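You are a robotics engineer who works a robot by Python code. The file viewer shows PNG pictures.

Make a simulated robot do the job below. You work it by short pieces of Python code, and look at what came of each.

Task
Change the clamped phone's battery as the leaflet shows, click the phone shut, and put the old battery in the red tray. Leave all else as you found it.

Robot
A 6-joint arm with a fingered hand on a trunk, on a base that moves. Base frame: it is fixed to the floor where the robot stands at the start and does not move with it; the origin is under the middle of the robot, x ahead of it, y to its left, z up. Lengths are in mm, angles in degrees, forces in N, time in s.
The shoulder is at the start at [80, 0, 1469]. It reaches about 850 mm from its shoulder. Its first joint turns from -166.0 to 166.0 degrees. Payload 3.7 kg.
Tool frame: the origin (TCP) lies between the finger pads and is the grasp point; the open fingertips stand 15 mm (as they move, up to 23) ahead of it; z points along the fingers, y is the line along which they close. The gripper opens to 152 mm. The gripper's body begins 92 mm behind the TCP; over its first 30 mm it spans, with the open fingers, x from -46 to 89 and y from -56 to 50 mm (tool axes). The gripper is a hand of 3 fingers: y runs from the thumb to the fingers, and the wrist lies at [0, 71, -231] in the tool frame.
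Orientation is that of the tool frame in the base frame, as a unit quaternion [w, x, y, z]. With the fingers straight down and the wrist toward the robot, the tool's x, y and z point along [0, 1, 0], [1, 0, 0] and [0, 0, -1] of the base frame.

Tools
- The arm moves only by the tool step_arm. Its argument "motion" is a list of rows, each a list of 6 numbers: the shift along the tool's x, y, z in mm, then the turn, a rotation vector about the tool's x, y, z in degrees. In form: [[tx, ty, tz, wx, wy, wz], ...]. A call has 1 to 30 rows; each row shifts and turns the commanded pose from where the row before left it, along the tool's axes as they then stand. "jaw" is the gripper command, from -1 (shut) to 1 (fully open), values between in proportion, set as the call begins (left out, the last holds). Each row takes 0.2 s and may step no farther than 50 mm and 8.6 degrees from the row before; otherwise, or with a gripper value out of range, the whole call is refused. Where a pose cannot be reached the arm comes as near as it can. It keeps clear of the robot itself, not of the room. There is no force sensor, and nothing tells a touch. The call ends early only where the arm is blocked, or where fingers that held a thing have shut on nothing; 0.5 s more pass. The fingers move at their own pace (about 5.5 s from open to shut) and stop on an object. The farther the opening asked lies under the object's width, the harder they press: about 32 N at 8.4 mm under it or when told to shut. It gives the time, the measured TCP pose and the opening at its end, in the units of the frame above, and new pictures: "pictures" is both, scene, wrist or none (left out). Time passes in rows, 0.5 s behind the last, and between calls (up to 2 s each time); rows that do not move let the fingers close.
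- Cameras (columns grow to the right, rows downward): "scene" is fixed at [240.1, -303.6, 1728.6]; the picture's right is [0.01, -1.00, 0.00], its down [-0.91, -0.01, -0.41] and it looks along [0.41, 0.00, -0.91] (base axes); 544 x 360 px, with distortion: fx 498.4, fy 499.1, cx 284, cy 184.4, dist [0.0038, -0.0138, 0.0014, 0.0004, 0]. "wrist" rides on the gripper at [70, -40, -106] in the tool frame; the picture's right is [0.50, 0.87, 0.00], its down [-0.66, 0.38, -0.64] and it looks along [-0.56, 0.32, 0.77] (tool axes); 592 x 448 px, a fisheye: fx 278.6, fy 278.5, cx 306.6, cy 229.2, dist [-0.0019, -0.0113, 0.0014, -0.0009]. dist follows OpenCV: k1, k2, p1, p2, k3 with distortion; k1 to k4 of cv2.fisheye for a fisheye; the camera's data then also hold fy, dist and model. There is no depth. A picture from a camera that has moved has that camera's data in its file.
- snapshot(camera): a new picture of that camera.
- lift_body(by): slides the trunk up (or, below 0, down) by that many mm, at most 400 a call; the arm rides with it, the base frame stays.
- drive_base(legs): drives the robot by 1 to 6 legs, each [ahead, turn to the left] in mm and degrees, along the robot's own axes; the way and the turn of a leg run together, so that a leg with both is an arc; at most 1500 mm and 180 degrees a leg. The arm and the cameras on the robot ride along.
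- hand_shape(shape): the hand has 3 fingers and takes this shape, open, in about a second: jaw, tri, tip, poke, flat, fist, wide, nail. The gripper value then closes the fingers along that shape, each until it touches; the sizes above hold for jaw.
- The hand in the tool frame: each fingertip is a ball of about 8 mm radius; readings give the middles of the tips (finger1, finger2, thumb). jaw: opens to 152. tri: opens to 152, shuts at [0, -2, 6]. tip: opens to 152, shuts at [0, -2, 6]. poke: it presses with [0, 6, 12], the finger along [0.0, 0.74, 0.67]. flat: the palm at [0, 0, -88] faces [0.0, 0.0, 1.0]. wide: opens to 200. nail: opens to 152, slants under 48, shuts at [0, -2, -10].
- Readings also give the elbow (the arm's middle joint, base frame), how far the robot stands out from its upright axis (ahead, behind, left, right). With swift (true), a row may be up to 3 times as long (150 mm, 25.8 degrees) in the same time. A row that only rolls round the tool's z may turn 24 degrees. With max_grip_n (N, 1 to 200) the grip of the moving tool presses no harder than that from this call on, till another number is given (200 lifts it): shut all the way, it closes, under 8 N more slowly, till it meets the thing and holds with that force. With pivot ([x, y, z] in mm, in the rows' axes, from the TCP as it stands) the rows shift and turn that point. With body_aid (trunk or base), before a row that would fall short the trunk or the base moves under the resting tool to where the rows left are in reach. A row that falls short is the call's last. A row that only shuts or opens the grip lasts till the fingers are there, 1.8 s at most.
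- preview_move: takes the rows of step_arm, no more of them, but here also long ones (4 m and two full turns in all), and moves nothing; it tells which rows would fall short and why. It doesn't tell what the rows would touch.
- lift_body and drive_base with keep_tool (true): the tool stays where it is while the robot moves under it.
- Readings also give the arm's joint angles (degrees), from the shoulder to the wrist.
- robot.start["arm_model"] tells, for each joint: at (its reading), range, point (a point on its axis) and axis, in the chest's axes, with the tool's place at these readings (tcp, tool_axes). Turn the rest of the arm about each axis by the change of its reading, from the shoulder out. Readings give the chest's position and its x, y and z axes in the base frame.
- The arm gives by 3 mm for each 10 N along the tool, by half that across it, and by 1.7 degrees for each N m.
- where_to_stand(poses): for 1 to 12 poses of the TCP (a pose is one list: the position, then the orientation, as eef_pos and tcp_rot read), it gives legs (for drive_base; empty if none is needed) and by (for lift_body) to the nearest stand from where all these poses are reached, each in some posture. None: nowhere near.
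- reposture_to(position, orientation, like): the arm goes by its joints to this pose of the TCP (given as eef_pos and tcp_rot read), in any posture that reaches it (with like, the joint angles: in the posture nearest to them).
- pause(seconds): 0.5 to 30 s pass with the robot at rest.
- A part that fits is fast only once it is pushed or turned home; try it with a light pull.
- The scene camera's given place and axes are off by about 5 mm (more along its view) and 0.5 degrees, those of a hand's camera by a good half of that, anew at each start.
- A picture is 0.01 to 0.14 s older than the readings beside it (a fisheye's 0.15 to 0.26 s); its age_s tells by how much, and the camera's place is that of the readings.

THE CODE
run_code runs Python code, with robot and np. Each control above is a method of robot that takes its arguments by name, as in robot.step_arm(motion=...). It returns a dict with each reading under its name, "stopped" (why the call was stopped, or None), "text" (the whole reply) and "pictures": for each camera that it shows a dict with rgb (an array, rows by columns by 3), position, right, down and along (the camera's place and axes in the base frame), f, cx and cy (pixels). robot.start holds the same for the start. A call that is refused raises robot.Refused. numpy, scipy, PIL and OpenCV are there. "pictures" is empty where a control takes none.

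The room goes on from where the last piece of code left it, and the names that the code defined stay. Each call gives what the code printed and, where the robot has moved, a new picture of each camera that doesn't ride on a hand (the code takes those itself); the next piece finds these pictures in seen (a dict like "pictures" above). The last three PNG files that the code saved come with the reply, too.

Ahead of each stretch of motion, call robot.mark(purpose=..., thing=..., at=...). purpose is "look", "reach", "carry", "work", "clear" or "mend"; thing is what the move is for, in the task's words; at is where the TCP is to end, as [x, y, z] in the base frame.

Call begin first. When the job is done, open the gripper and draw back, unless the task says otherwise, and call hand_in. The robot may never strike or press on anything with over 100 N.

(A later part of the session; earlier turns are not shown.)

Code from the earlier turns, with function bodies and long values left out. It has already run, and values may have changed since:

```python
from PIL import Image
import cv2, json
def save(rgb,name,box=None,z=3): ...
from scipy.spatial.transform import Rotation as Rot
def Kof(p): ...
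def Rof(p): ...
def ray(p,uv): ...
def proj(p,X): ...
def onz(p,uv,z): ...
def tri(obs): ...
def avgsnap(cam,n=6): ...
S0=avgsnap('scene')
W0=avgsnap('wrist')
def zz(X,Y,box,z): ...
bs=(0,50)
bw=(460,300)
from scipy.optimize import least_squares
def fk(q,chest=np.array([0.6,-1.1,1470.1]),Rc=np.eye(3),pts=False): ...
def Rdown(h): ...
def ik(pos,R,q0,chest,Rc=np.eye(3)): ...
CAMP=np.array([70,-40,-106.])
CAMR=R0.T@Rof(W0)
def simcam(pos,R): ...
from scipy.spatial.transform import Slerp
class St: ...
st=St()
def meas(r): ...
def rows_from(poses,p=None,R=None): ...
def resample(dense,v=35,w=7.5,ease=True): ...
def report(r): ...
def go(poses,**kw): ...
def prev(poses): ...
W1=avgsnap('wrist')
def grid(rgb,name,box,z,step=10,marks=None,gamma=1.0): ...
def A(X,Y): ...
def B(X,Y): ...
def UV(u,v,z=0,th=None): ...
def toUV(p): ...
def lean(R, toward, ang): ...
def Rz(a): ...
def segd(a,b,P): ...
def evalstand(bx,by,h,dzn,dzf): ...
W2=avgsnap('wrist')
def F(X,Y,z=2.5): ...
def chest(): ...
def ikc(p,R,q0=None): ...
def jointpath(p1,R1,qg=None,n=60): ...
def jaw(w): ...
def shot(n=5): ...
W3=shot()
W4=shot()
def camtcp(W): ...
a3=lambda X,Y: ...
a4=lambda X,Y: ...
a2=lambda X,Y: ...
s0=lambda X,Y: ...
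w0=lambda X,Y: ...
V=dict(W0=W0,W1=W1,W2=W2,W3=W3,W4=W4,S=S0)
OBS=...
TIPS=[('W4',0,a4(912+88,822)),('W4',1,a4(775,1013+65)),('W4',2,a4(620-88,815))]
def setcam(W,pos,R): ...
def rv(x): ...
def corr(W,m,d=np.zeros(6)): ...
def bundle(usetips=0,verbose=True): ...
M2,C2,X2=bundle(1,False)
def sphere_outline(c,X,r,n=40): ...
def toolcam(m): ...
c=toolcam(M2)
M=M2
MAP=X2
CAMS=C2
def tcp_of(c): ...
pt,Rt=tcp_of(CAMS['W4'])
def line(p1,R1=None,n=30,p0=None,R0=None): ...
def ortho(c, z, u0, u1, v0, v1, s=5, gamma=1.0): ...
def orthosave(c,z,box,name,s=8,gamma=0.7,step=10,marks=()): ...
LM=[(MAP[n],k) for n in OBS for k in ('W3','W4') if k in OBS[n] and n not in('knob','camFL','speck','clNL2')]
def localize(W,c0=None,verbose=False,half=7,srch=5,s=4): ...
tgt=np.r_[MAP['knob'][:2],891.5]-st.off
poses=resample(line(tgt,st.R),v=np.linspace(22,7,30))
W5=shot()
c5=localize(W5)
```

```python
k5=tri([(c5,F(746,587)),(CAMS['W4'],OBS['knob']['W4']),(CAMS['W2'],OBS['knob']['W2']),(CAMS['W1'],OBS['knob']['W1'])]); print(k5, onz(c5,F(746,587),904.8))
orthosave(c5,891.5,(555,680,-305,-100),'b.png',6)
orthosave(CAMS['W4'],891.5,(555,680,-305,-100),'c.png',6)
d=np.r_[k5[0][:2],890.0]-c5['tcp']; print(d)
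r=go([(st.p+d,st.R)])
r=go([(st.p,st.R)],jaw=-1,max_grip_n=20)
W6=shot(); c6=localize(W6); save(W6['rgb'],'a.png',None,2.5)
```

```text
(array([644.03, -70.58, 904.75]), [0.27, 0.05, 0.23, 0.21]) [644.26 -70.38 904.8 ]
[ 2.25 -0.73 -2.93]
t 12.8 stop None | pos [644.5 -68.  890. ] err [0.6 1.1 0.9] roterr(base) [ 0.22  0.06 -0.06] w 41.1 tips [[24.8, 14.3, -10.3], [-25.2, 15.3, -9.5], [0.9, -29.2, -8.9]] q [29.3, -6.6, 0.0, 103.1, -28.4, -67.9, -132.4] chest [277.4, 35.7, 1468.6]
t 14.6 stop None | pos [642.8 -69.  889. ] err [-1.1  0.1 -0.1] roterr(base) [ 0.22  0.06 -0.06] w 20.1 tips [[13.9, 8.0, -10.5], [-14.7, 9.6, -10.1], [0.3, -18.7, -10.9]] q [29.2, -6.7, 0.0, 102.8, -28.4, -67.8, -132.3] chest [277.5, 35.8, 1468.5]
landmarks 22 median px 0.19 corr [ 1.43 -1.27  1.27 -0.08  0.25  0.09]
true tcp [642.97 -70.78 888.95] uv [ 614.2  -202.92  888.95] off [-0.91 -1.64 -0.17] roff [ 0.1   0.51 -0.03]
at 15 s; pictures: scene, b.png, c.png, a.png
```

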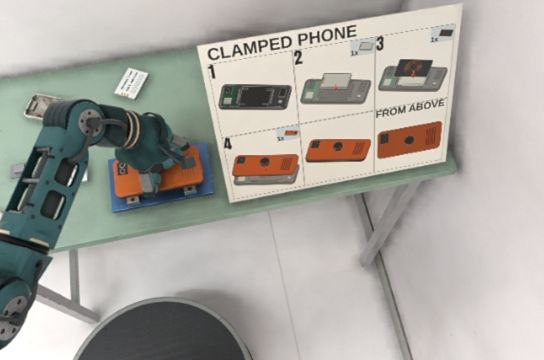

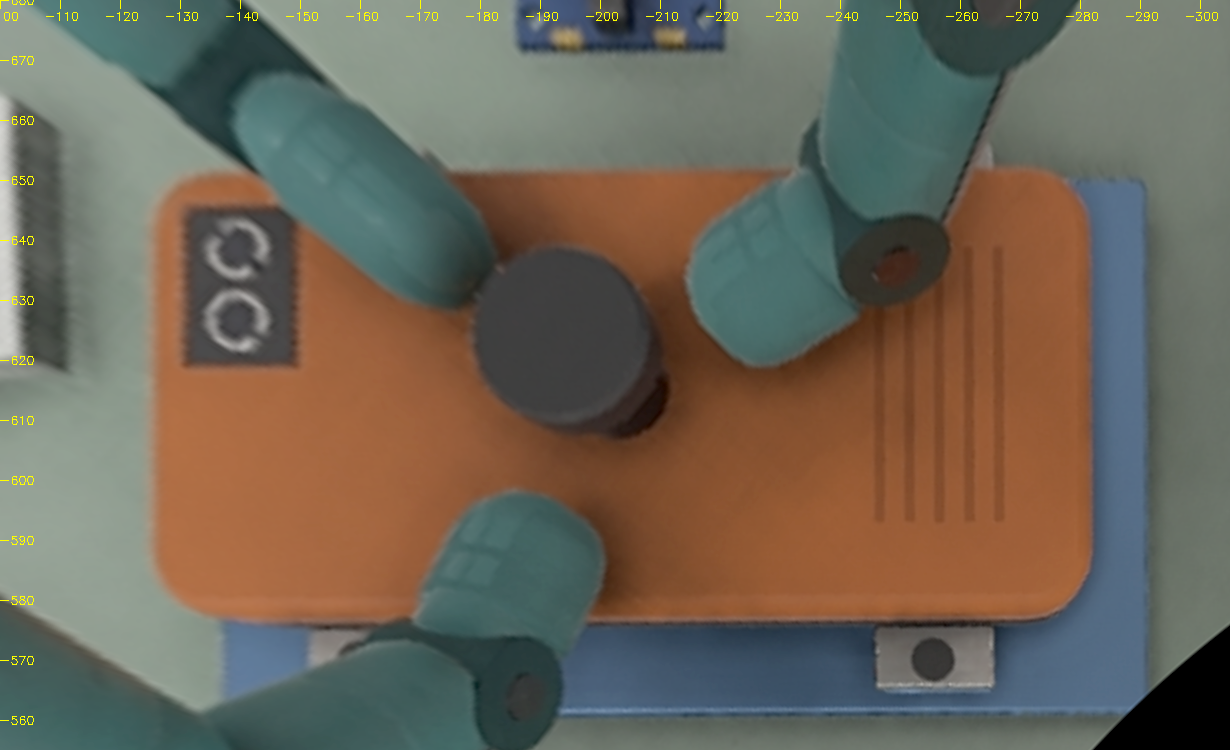

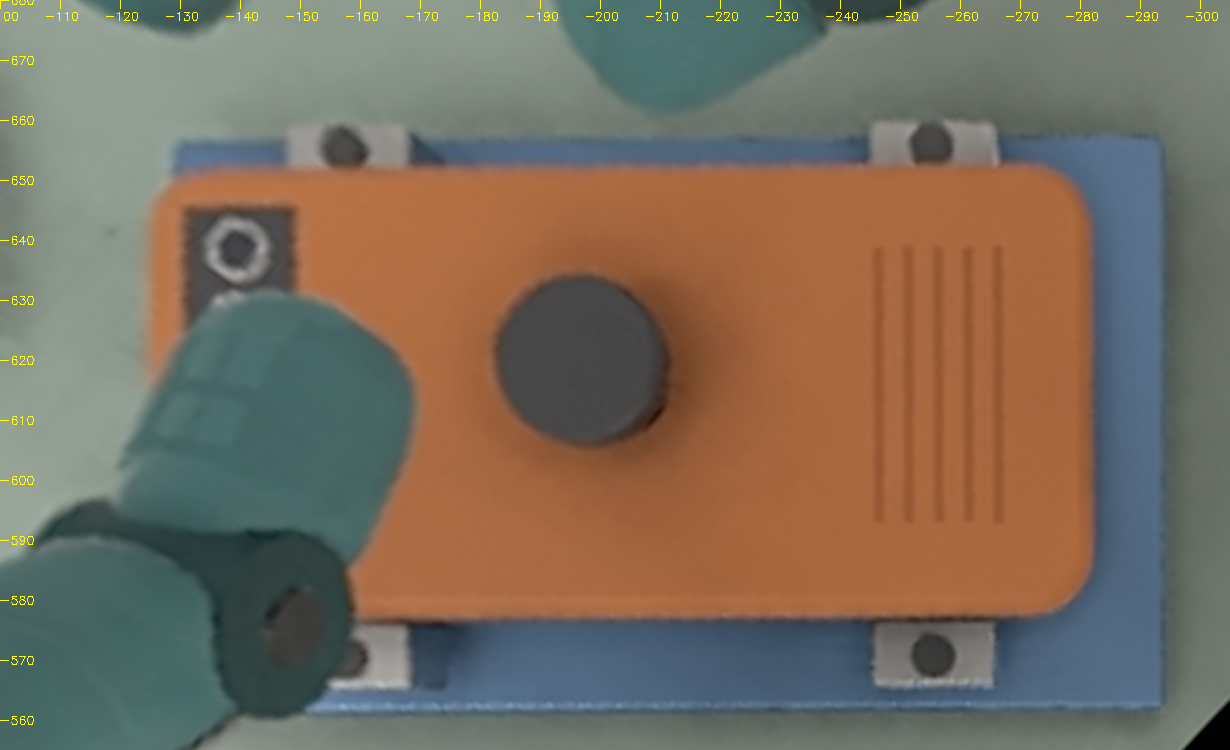

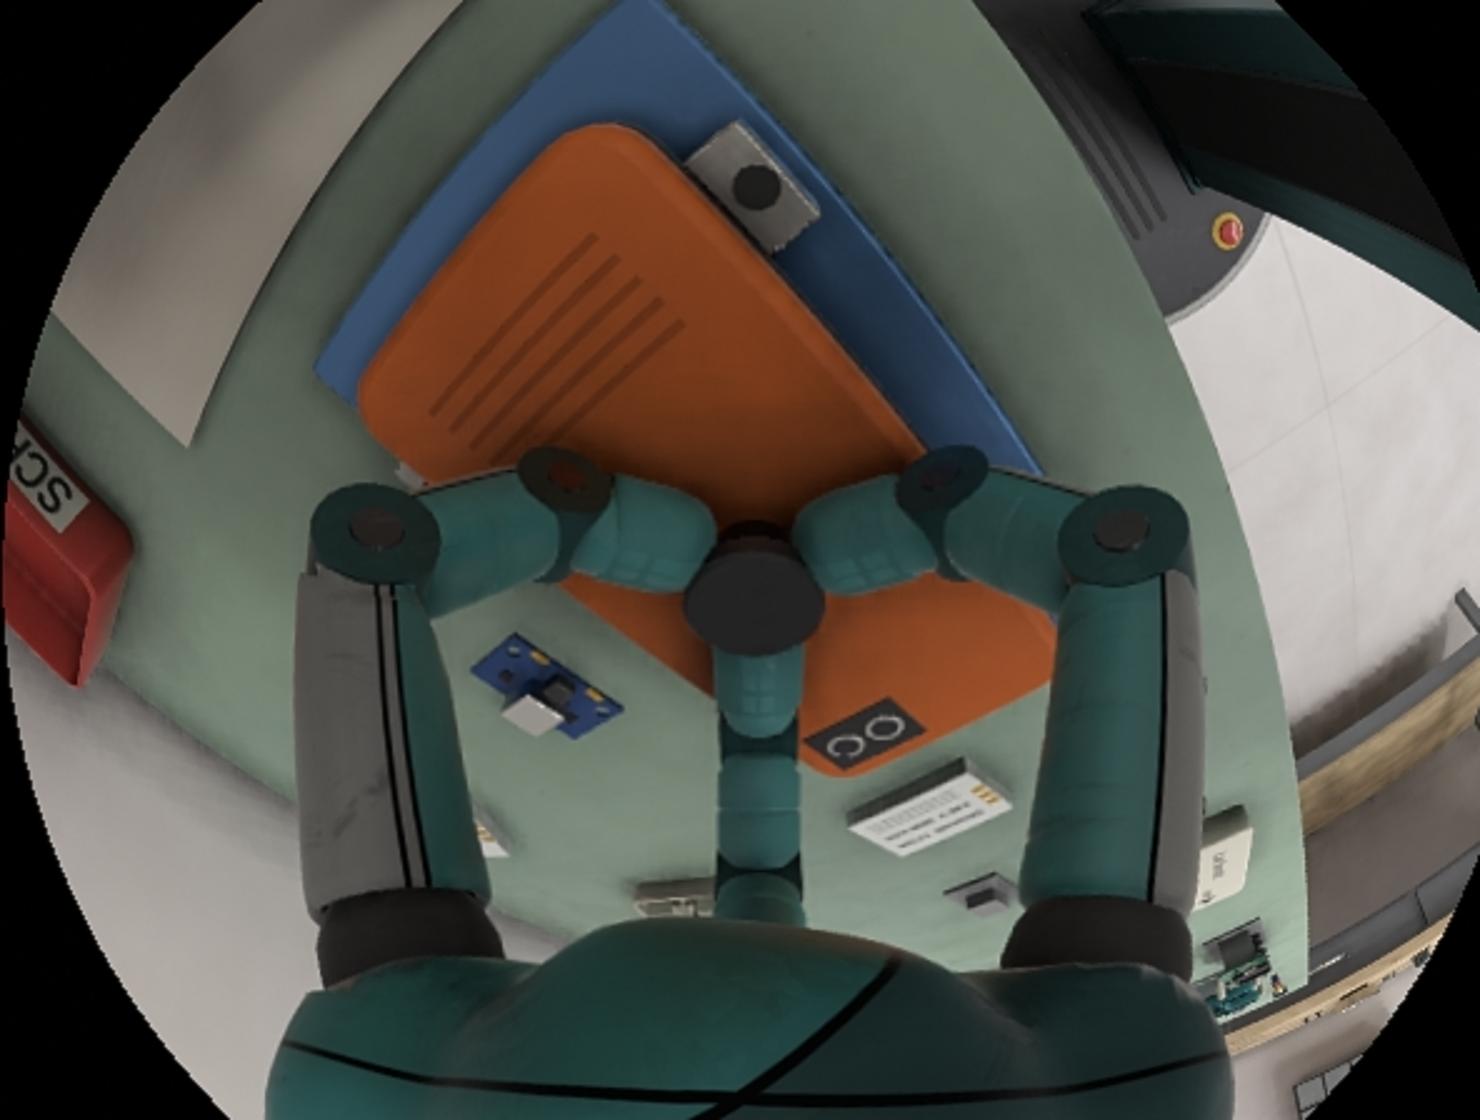

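```python
Z=np.array([0,0,1.])
cov_pick=(st.p.copy(),st.R.copy())
robot.mark(purpose='work',thing="pull the cover off the phone",at=(c6['tcp']+30*Z).round().tolist())
r=go([(st.p+Z*h,st.R) for h in (2,4,6,8,10,13,17,23,30)])
W7=shot(); c7=localize(W7); save(W7['rgb'],'a.png',None,2.5)
```

```text
t 16.8 stop None | pos [643.5 -69.4 919.8] err [-0.4 -0.3  0.7] roterr(base) [ 0.11  0.03 -0.06] w 20.1 tips [[12.2, 6.6, -12.1], [-14.7, 9.6, -10.1], [0.3, -18.7, -10.9]] q [29.4, -6.4, 0.0, 109.2, -27.3, -73.4, -135.7] chest [277.4, 35.6, 1468.6]
landmarks 20 median px 0.16 corr [-0.21 -1.36 -1.43 -0.01  0.12  0.11]
true tcp [643.54 -72.15 917.78] uv [ 614.48 -204.37  917.78] off [-0.34 -3.   -1.33] roff [ 0.01  0.29 -0.03]
at 17 s; pictures: scene, a.png
```

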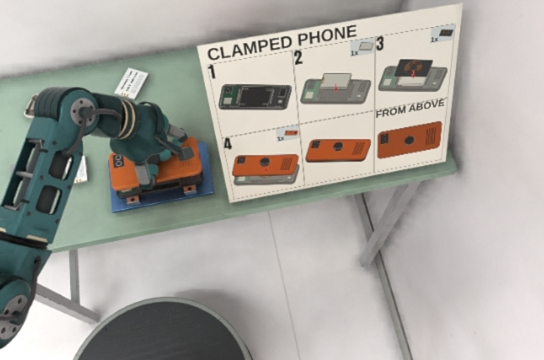

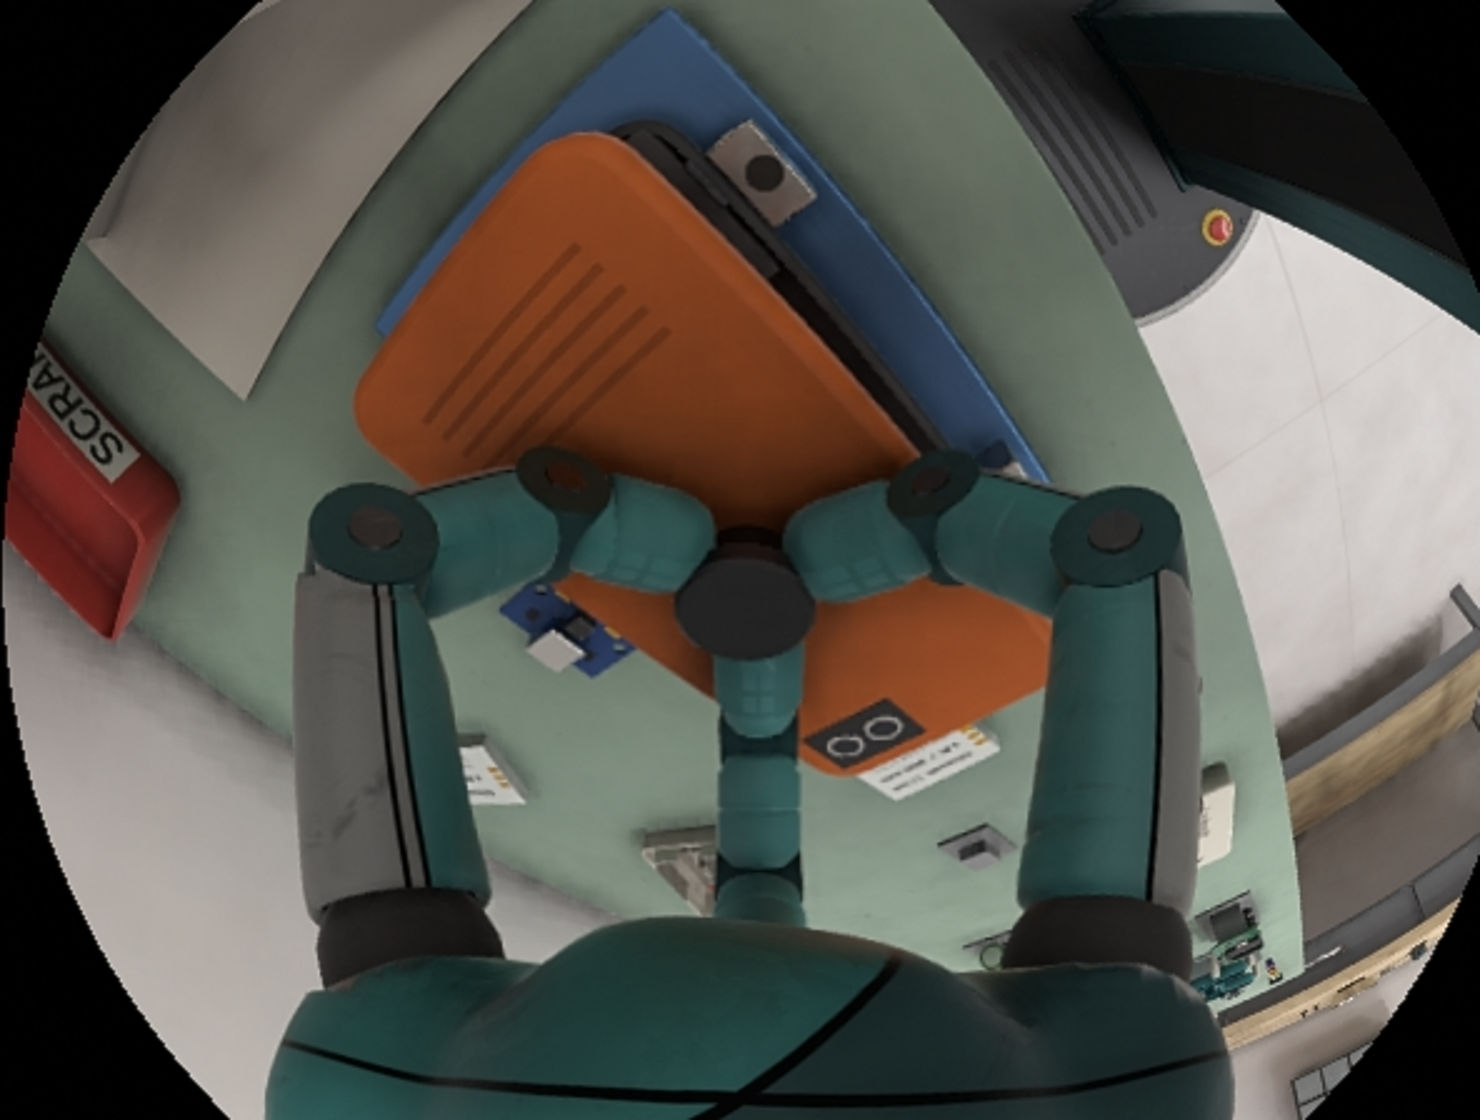

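```python
def scam(S): return setcam(S,CAMS['S']['position'],Rof(CAMS['S']))
def rect(u,v,a,b,ang=0): # a along u, b along v
    t=np.radians(ang); Rr=np.array([[np.cos(t),-np.sin(t)],[np.sin(t),np.cos(t)]])
    return np.array([[-a,-b],[a,-b],[a,b],[-a,b],[-a,-b]])/2@Rr.T+[u,v]
orthosave(CAMS['S'],860,(500,930,-340,160),'b.png',2.5,1.0,50,[rect(578,-8,75,156)])
def path(wps,rad=25,n=200):
    # wps: (pos,R,speed) after the present pose; corners are rounded
    P=[st.p]+[np.array(w[0],float) for w in wps]; Rs=[st.R]+[w[1] for w in wps]; sp=[w[2] for w in wps]
    L=np.r_[0,np.cumsum([max(np.linalg.norm(P[i+1]-P[i]),1e-3) for i in range(len(P)-1)])]; sl=Slerp(L,Rot.from_matrix(Rs)); out=[];vs=[]
    pt=lambda s: np.array([np.interp(s,L,[p[k] for p in P]) for k in range(3)])
    for s in np.linspace(0,L[-1],n):
        p=pt(s); v=sp[min(np.searchsorted(L,s,'right')-1,len(sp)-1)]
        for i in range(1,len(P)-1):
            a=min(rad,(L[i]-L[i-1])*.5); b=min(rad,(L[i+1]-L[i])*.5)
            if L[i]-a<s<L[i]+b:
                t=(s-L[i]+a)/(a+b); p=(1-t)**2*pt(L[i]-a)+2*t*(1-t)*P[i]+t*t*pt(L[i]+b); v=sp[i-1]*(1-t)+sp[i]*t
        out.append((p,sl(min(s,L[-1])).as_matrix())); vs.append(v)
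    return resample(out,v=np.array(vs))
st.off=np.array([0,-1.8,0.])
COV=UV(578,-8,867)
poses=path([(COV-st.off+Z*55,st.R,30),(COV-st.off,st.R,12)],rad=35)
print([toUV(a[0]).round().tolist() for a in poses]); prev(poses)
robot.mark(purpose='carry',thing="the phone's cover",at=COV.round().tolist())
r=go(poses); W8=shot(); c8=localize(W8); save(W8['rgb'],'a.png',None,2.5)
S1=scam(avgsnap('scene',10)); grid(S1['rgb'],'c.png',(100,130,220,220),12,gamma=0.6)
```

```text
[[613.0, -188.0, 919.0], [608.0, -160.0, 920.0], [602.0, -132.0, 920.0], [597.0, -105.0, 921.0], [592.0, -77.0, 921.0], [587.0, -50.0, 921.0], [582.0, -24.0, 920.0], [579.0, -9.0, 908.0], [578.0, -6.0, 895.0], [578.0, -6.0, 884.0], [578.0, -6.0, 873.0], [578.0, -6.0, 867.0]]
every row is in reach
fingertips at the last pose, as now bent (base frame): [[553.0, 113.0, 879.0], [575.0, 129.0, 878.0], [577.0, 98.0, 878.0]]
t 19.7 stop None | pos [568.5 113.9 867. ] err [ 1.5 -0.2  0. ] roterr(base) [ 0.22  0.06 -0.06] w 20.1 tips [[12.2, 6.6, -12.1], [-14.7, 9.6, -10.1], [0.3, -18.7, -10.9]] q [-18.8, -14.5, 0.0, 105.1, -39.8, -91.4, -89.2] chest [277.3, 35.7, 1468.6]
landmarks 16 median px 0.55 corr [-0.69 -3.57 -0.09 -0.15  0.18  0.08]
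true tcp [567.41 108.52 867.18] uv [577.58 -11.82 867.18] off [ 0.38 -5.63  0.18] roff [0.03 0.38 0.03]
at 20 s; pictures: scene, b.png, a.png, c.png
```

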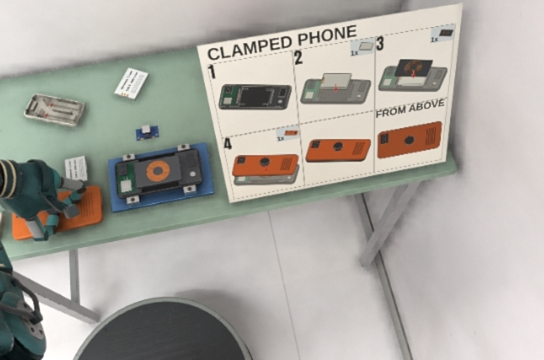

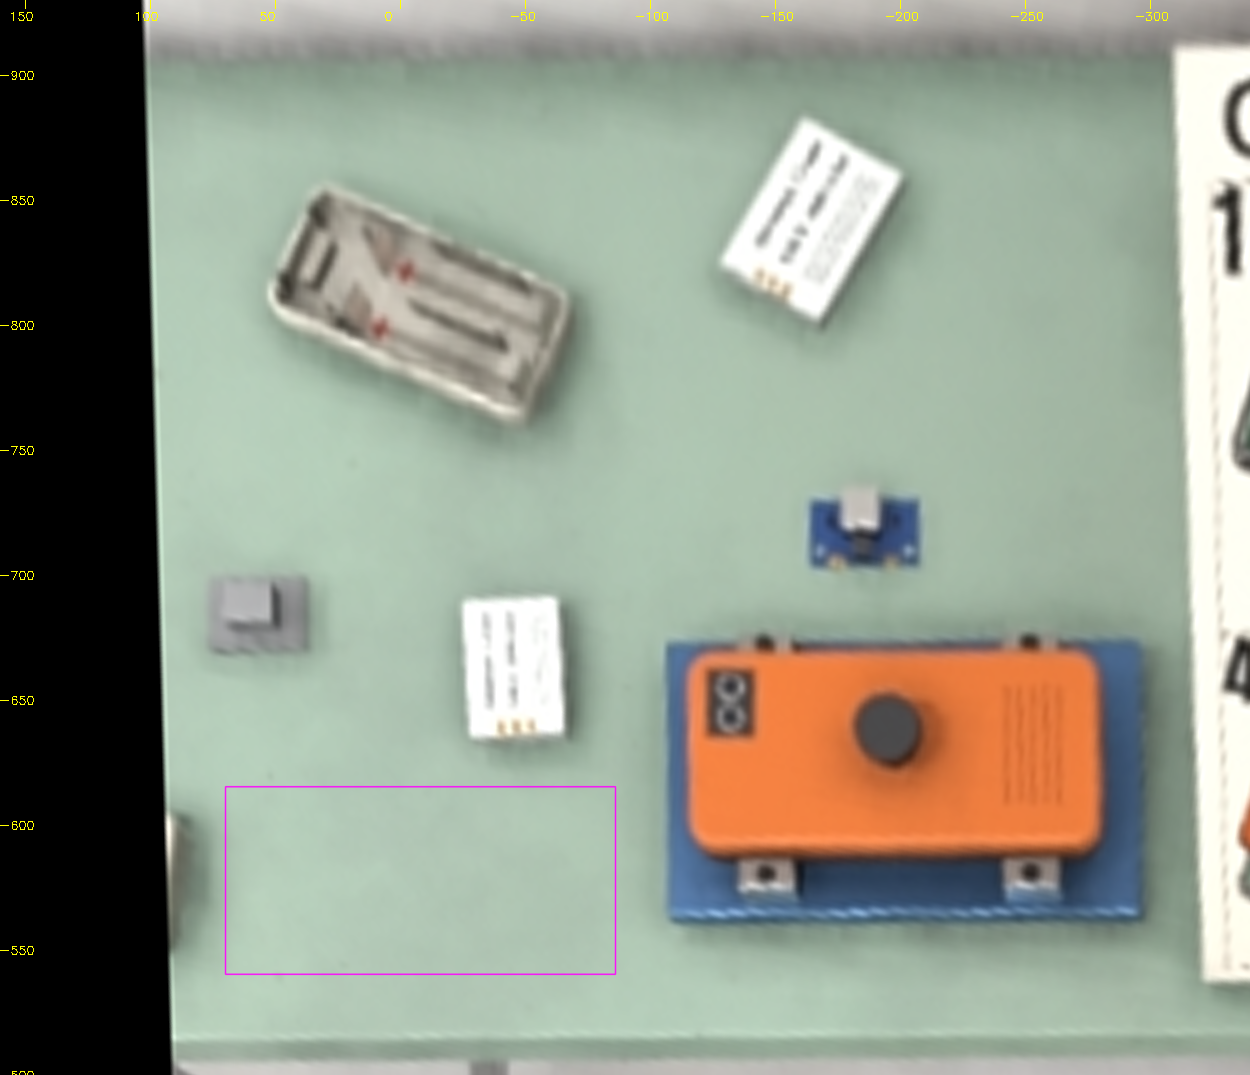

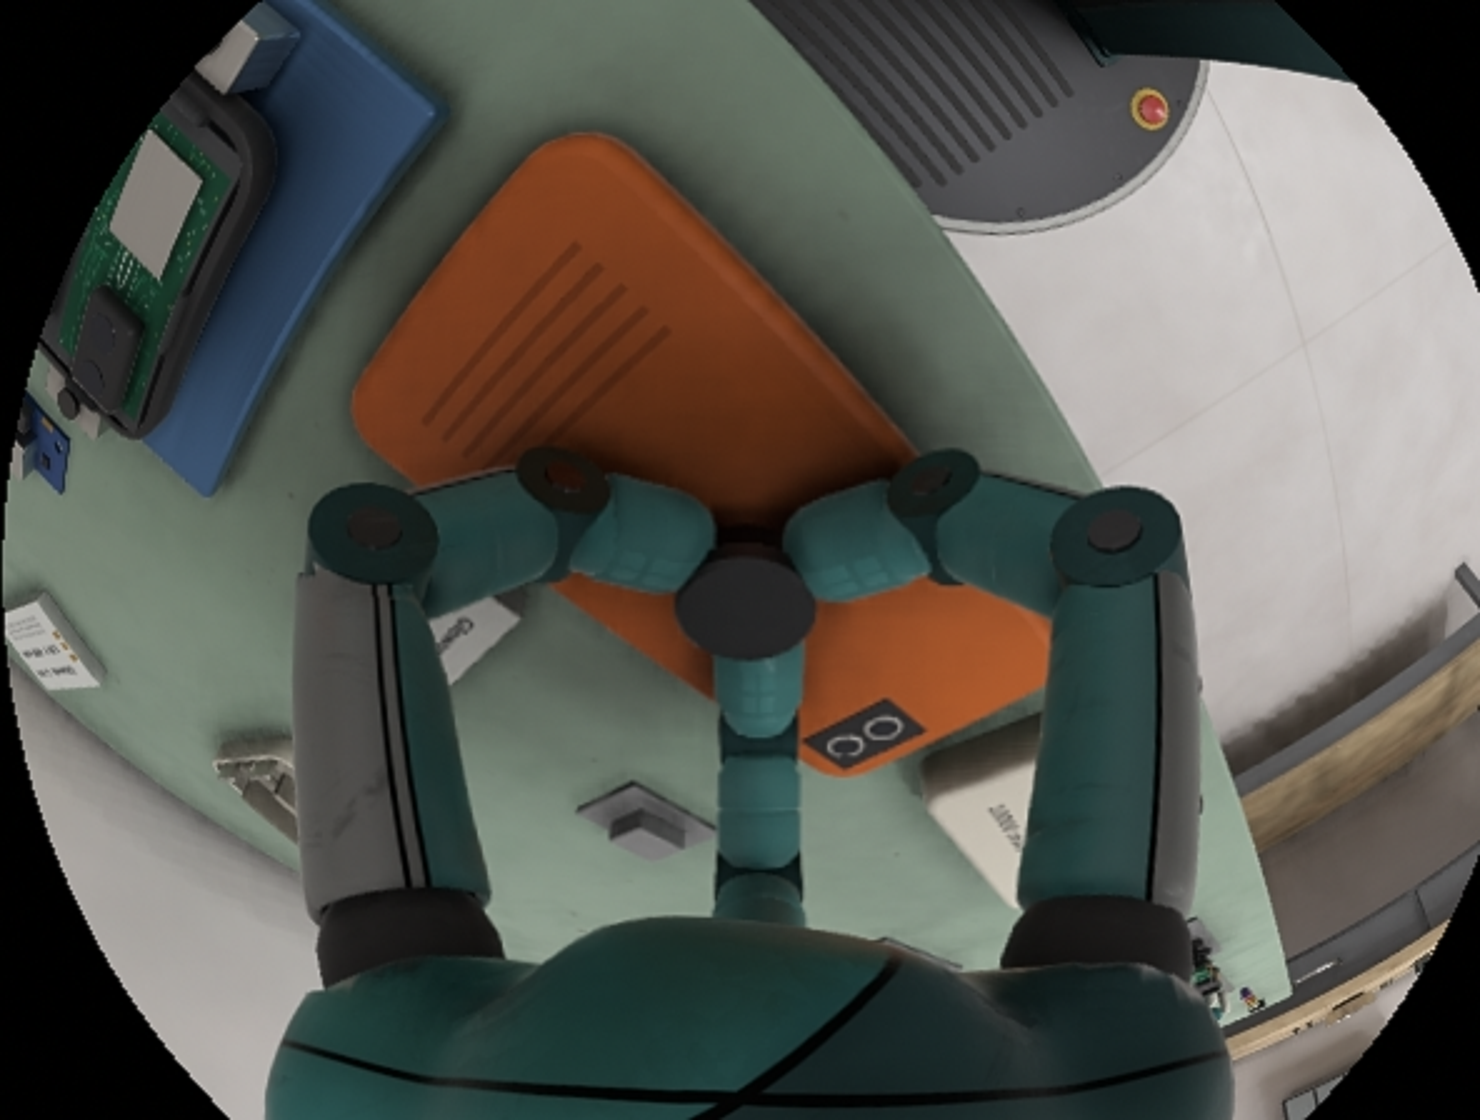

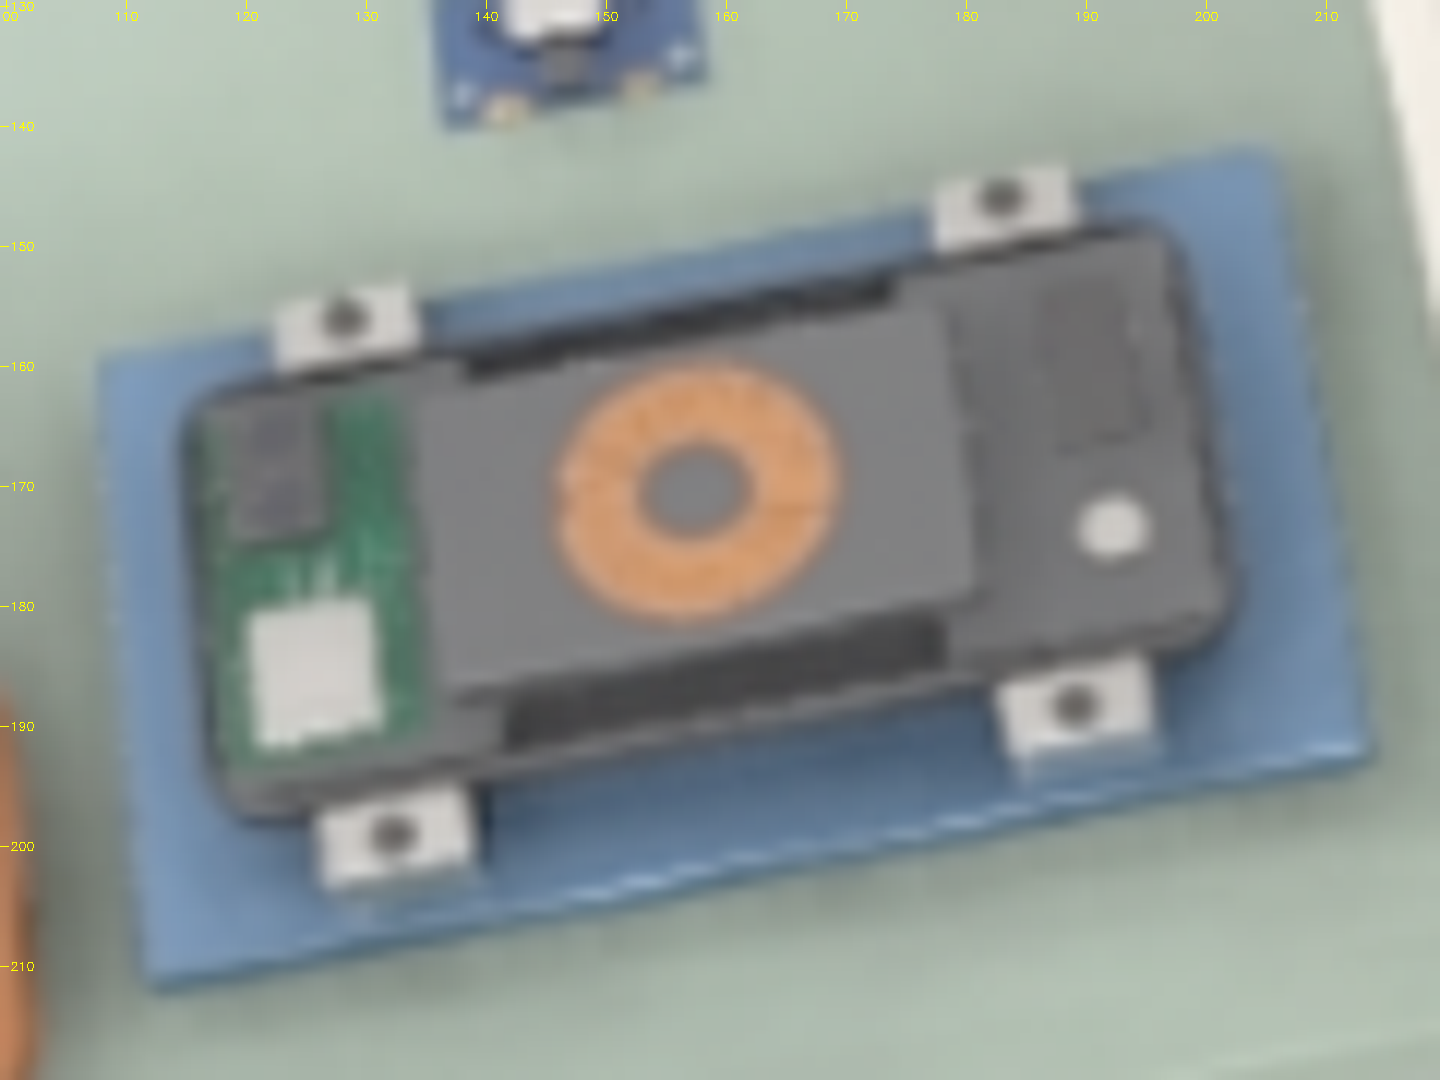

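```python
r=go([(st.p-Z*2,st.R),(st.p-Z*3.8,st.R)]); W9=shot(); c9=localize(W9)
save(W9['rgb'],'a.png',None,2.5)
Image.fromarray(np.clip(128+3*(W9['rgb'].astype(int)-W8['rgb']),0,255).astype(np.uint8)).resize((1184,896)).save('b.png')
orthosave(S1,888,(555,680,-305,-100),'c.png',7,0.6)
```

```text
t 20.6 stop None | pos [566.5 112.7 864.2] err [-0.5 -1.4  1. ] roterr(base) [ 0.28 -0.16 -0.06] w 20.6 tips [[12.2, 6.6, -12.1], [-14.7, 9.6, -10.1], [0.7, -17.6, -11.6]] q [-18.9, -14.5, 0.0, 104.5, -39.9, -90.9, -88.6] chest [276.7, 35.2, 1468.9]
landmarks 16 median px 0.45 corr [ 0.09 -1.19  1.72 -0.1   0.12 -0.03]
true tcp [567.73 109.64 864.88] uv [578.12 -10.79 864.88] off [ 0.7  -4.51  1.68] roff [ 0.16  0.03 -0.11]
at 21 s; pictures: scene, a.png, b.png, c.png
```

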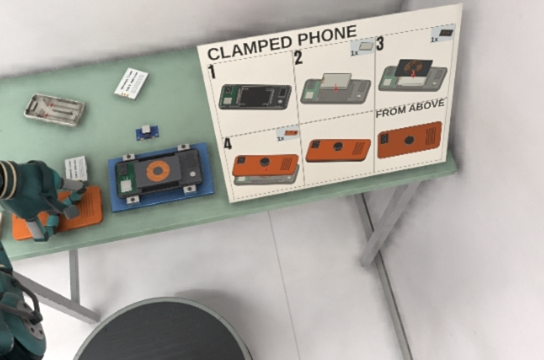

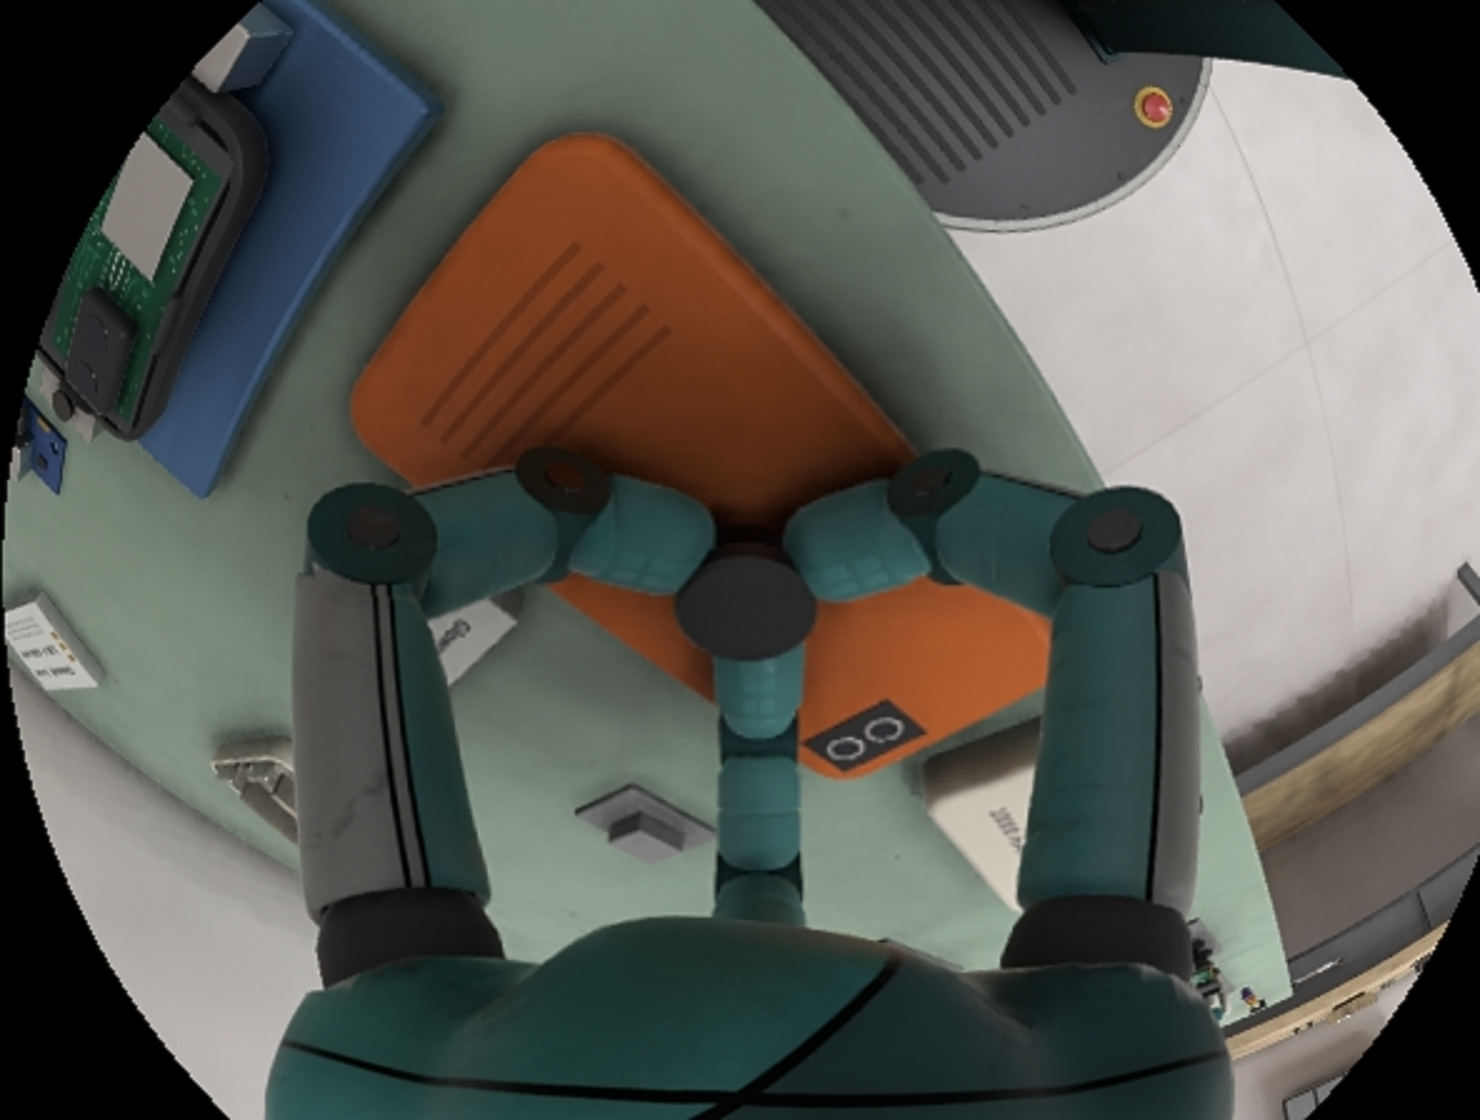

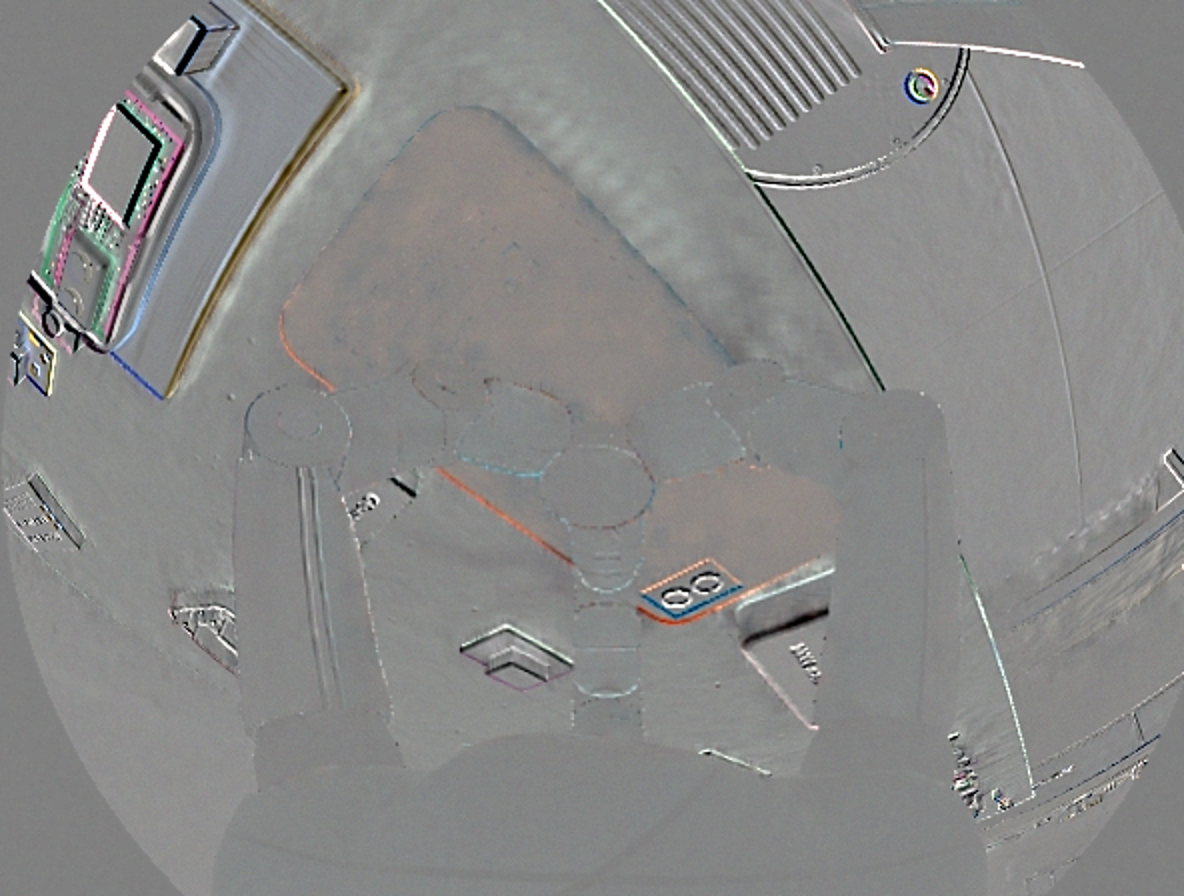

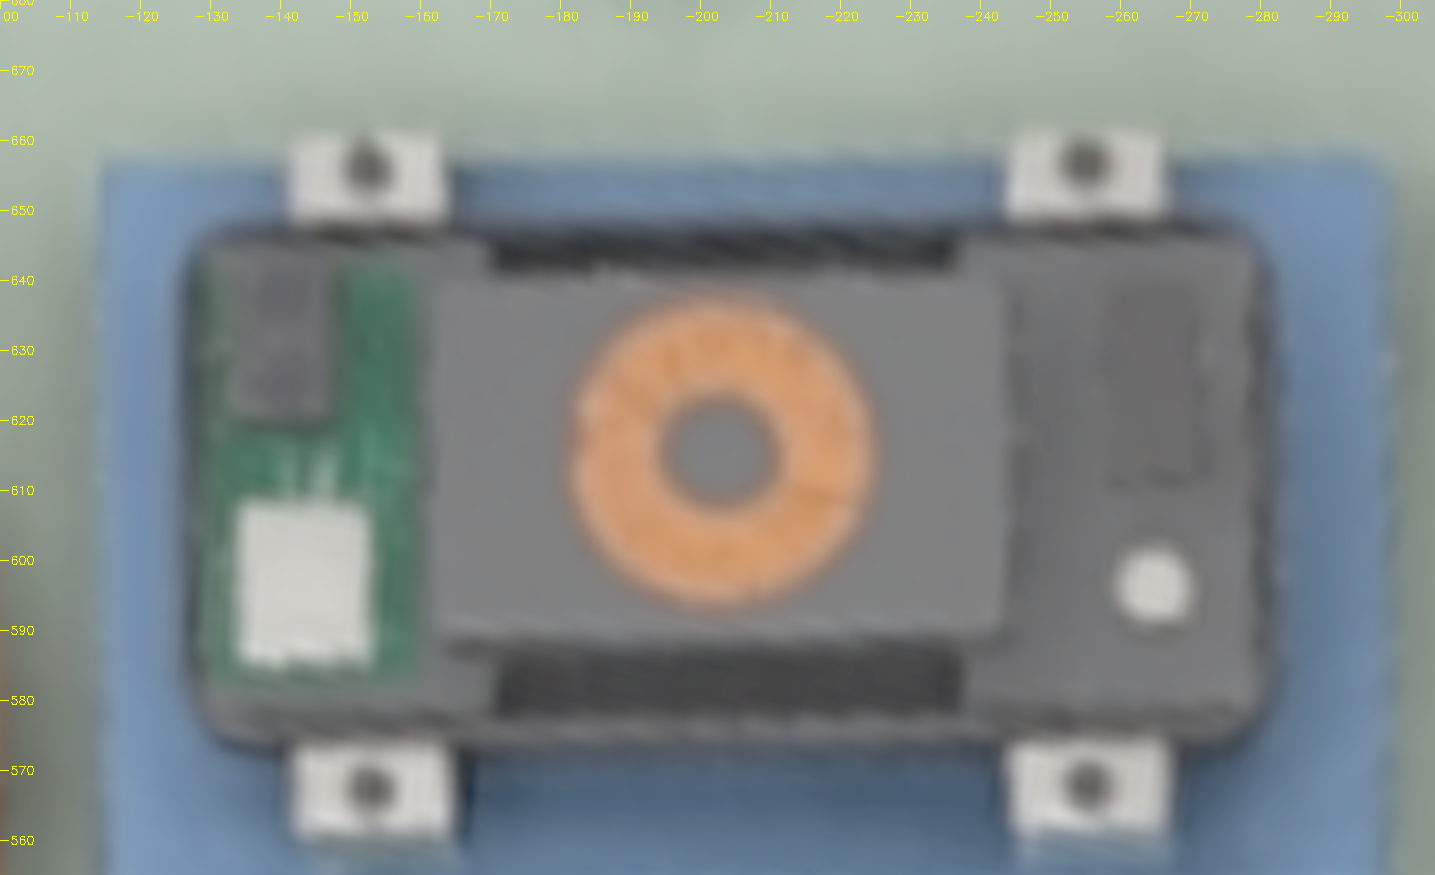

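```python
cov_put=(st.p.copy(),st.R.copy())
robot.mark(purpose='clear',thing="the phone's cover",at=(c9['tcp']+55*Z).round().tolist())
r=go([(st.p,st.R)],jaw=jaw(40)); W10=shot(); c10=localize(W10)
r=go([(st.p+Z*8,st.R),(st.p+Z*28,st.R),(st.p+Z*55+UV(3,-15),st.R)]); W11=shot(); c11=localize(W11)
TILT=11; HP=102.3; RP=lean(Rdown(HP),HP,TILT)
robot.mark(purpose='reach',thing="the coil plate in the phone",at=UV(615,-219,900).round().tolist())
r=robot.hand_shape(shape='tip'); report(r)
poses=path([(UV(600,-120,940),lean(Rdown(112),HP,6),30),(UV(615,-217,935),RP,30)],rad=40)
print([toUV(a[0]).round().tolist() for a in poses]); prev(poses)
r=go(poses[:5],jaw=jaw(80)); W12=shot(8); c12=localize(W12); save(W12['rgb'],'a.png',None,2.5)
r=go(poses[5:]); W13=shot(8); c13=localize(W13); save(W13['rgb'],'b.png',None,2.5)
```

```text
t 22.1 stop None | pos [567.6 112.2 866.1] err [ 0.6 -1.9  2.9] roterr(base) [-0.05 -0.25 -0.06] w 41.3 tips [[22.2, 12.8, -12.5], [-22.3, 11.8, -11.9], [0.1, -28.7, -11.0]] q [-19.0, -14.4, 0.0, 104.5, -40.0, -91.1, -88.7] chest [276.7, 35.0, 1468.8]
landmarks 17 median px 0.45 corr [-0.41 -4.    3.33 -0.07  0.09  0.16]
true tcp [568.33 108.7  865.4 ] uv [578.51 -11.84 865.4 ] off [ 1.3  -5.45  2.2 ] roff [-0.01  0.17  0.  ]
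t 23.3 stop None | pos [575.2  98.1 917.9] err [ 2.1 -2.  -0.3] roterr(base) [ 0.33  0.09 -0.09] w 40.5 tips [[24.4, 13.7, -9.4], [-25.2, 14.6, -10.0], [0.0, -29.0, -10.5]] q [-14.4, -14.9, 0.0, 116.5, -40.1, -97.1, -99.6] chest [276.6, 34.4, 1469.7]
landmarks 18 median px 0.2 corr [-0.33 -1.58 -0.2  -0.04  0.06  0.03]
true tcp [574.5   96.55 917.08] uv [582.02 -25.   917.08] off [ 1.41 -3.55 -1.12] roff [ 0.18  0.37 -0.03]
t 24.2 stop None | pos [575.2  98.5 917.4] err [ 2.1 -1.6 -0.8] roterr(base) [-0.    0.   -0.09] w 143.2 tips [[70.5, 40.8, 7.3], [-70.5, 40.1, 7.3], [0.8, -81.8, 6.6]] q [-14.6, -14.9, 0.0, 116.4, -40.2, -97.1, -99.4] chest [276.6, 34.8, 1469.8]
[[584.0, -35.0, 921.0], [589.0, -63.0, 927.0], [594.0, -90.0, 933.0], [599.0, -118.0, 937.0], [604.0, -146.0, 938.0], [608.0, -175.0, 937.0], [613.0, -203.0, 936.0], [615.0, -217.0, 935.0]]
every row is in reach
fingertips at the last pose, as now bent (base frame): [[567.0, -61.0, 921.0], [709.0, -30.0, 921.0], [664.0, -167.0, 945.0]]
t 25.8 stop None | pos [620.5 -18.7 936.1] err [-0.7 -1.2 -2.3] roterr(base) [0.2  0.23 0.1 ] w 86.5 tips [[43.0, 25.1, 5.9], [-42.6, 25.2, 6.7], [-0.5, -52.6, 5.4]] q [9.7, -10.0, 0.0, 113.9, -45.5, -89.9, -110.5] chest [277.0, 34.3, 1469.8]
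landmarks 28 median px 0.19 corr [ 1.9  -1.62  0.6  -0.    0.07 -0.02]
true tcp [620.92 -19.98 935.23] uv [ 603.2  -148.64  935.23] off [-0.31 -2.49 -3.12] roff [ 0.1   0.34 -0.01]
t 27.2 stop None | pos [646.5 -84.3 935.8] err [-0.2  0.1  0.8] roterr(base) [ 0.06 -0.2  -0.06] w 79.4 tips [[40.7, 24.3, 6.2], [-42.3, 23.4, 5.5], [0.2, -47.0, 6.2]] q [20.9, -5.0, 0.0, 107.3, -47.9, -83.8, -111.1] chest [276.4, 34.9, 1469.8]
landmarks 12 median px 0.23 corr [ 0.45 -0.89 -0.43 -0.11  0.11 -0.04]
true tcp [646.73 -85.71 935.4 ] uv [ 614.77 -218.3   935.4 ] off [ 0.05 -1.32  0.4 ] roff [-0.09  0.02 -0.14]
at 27 s; pictures: scene, a.png, b.png
```

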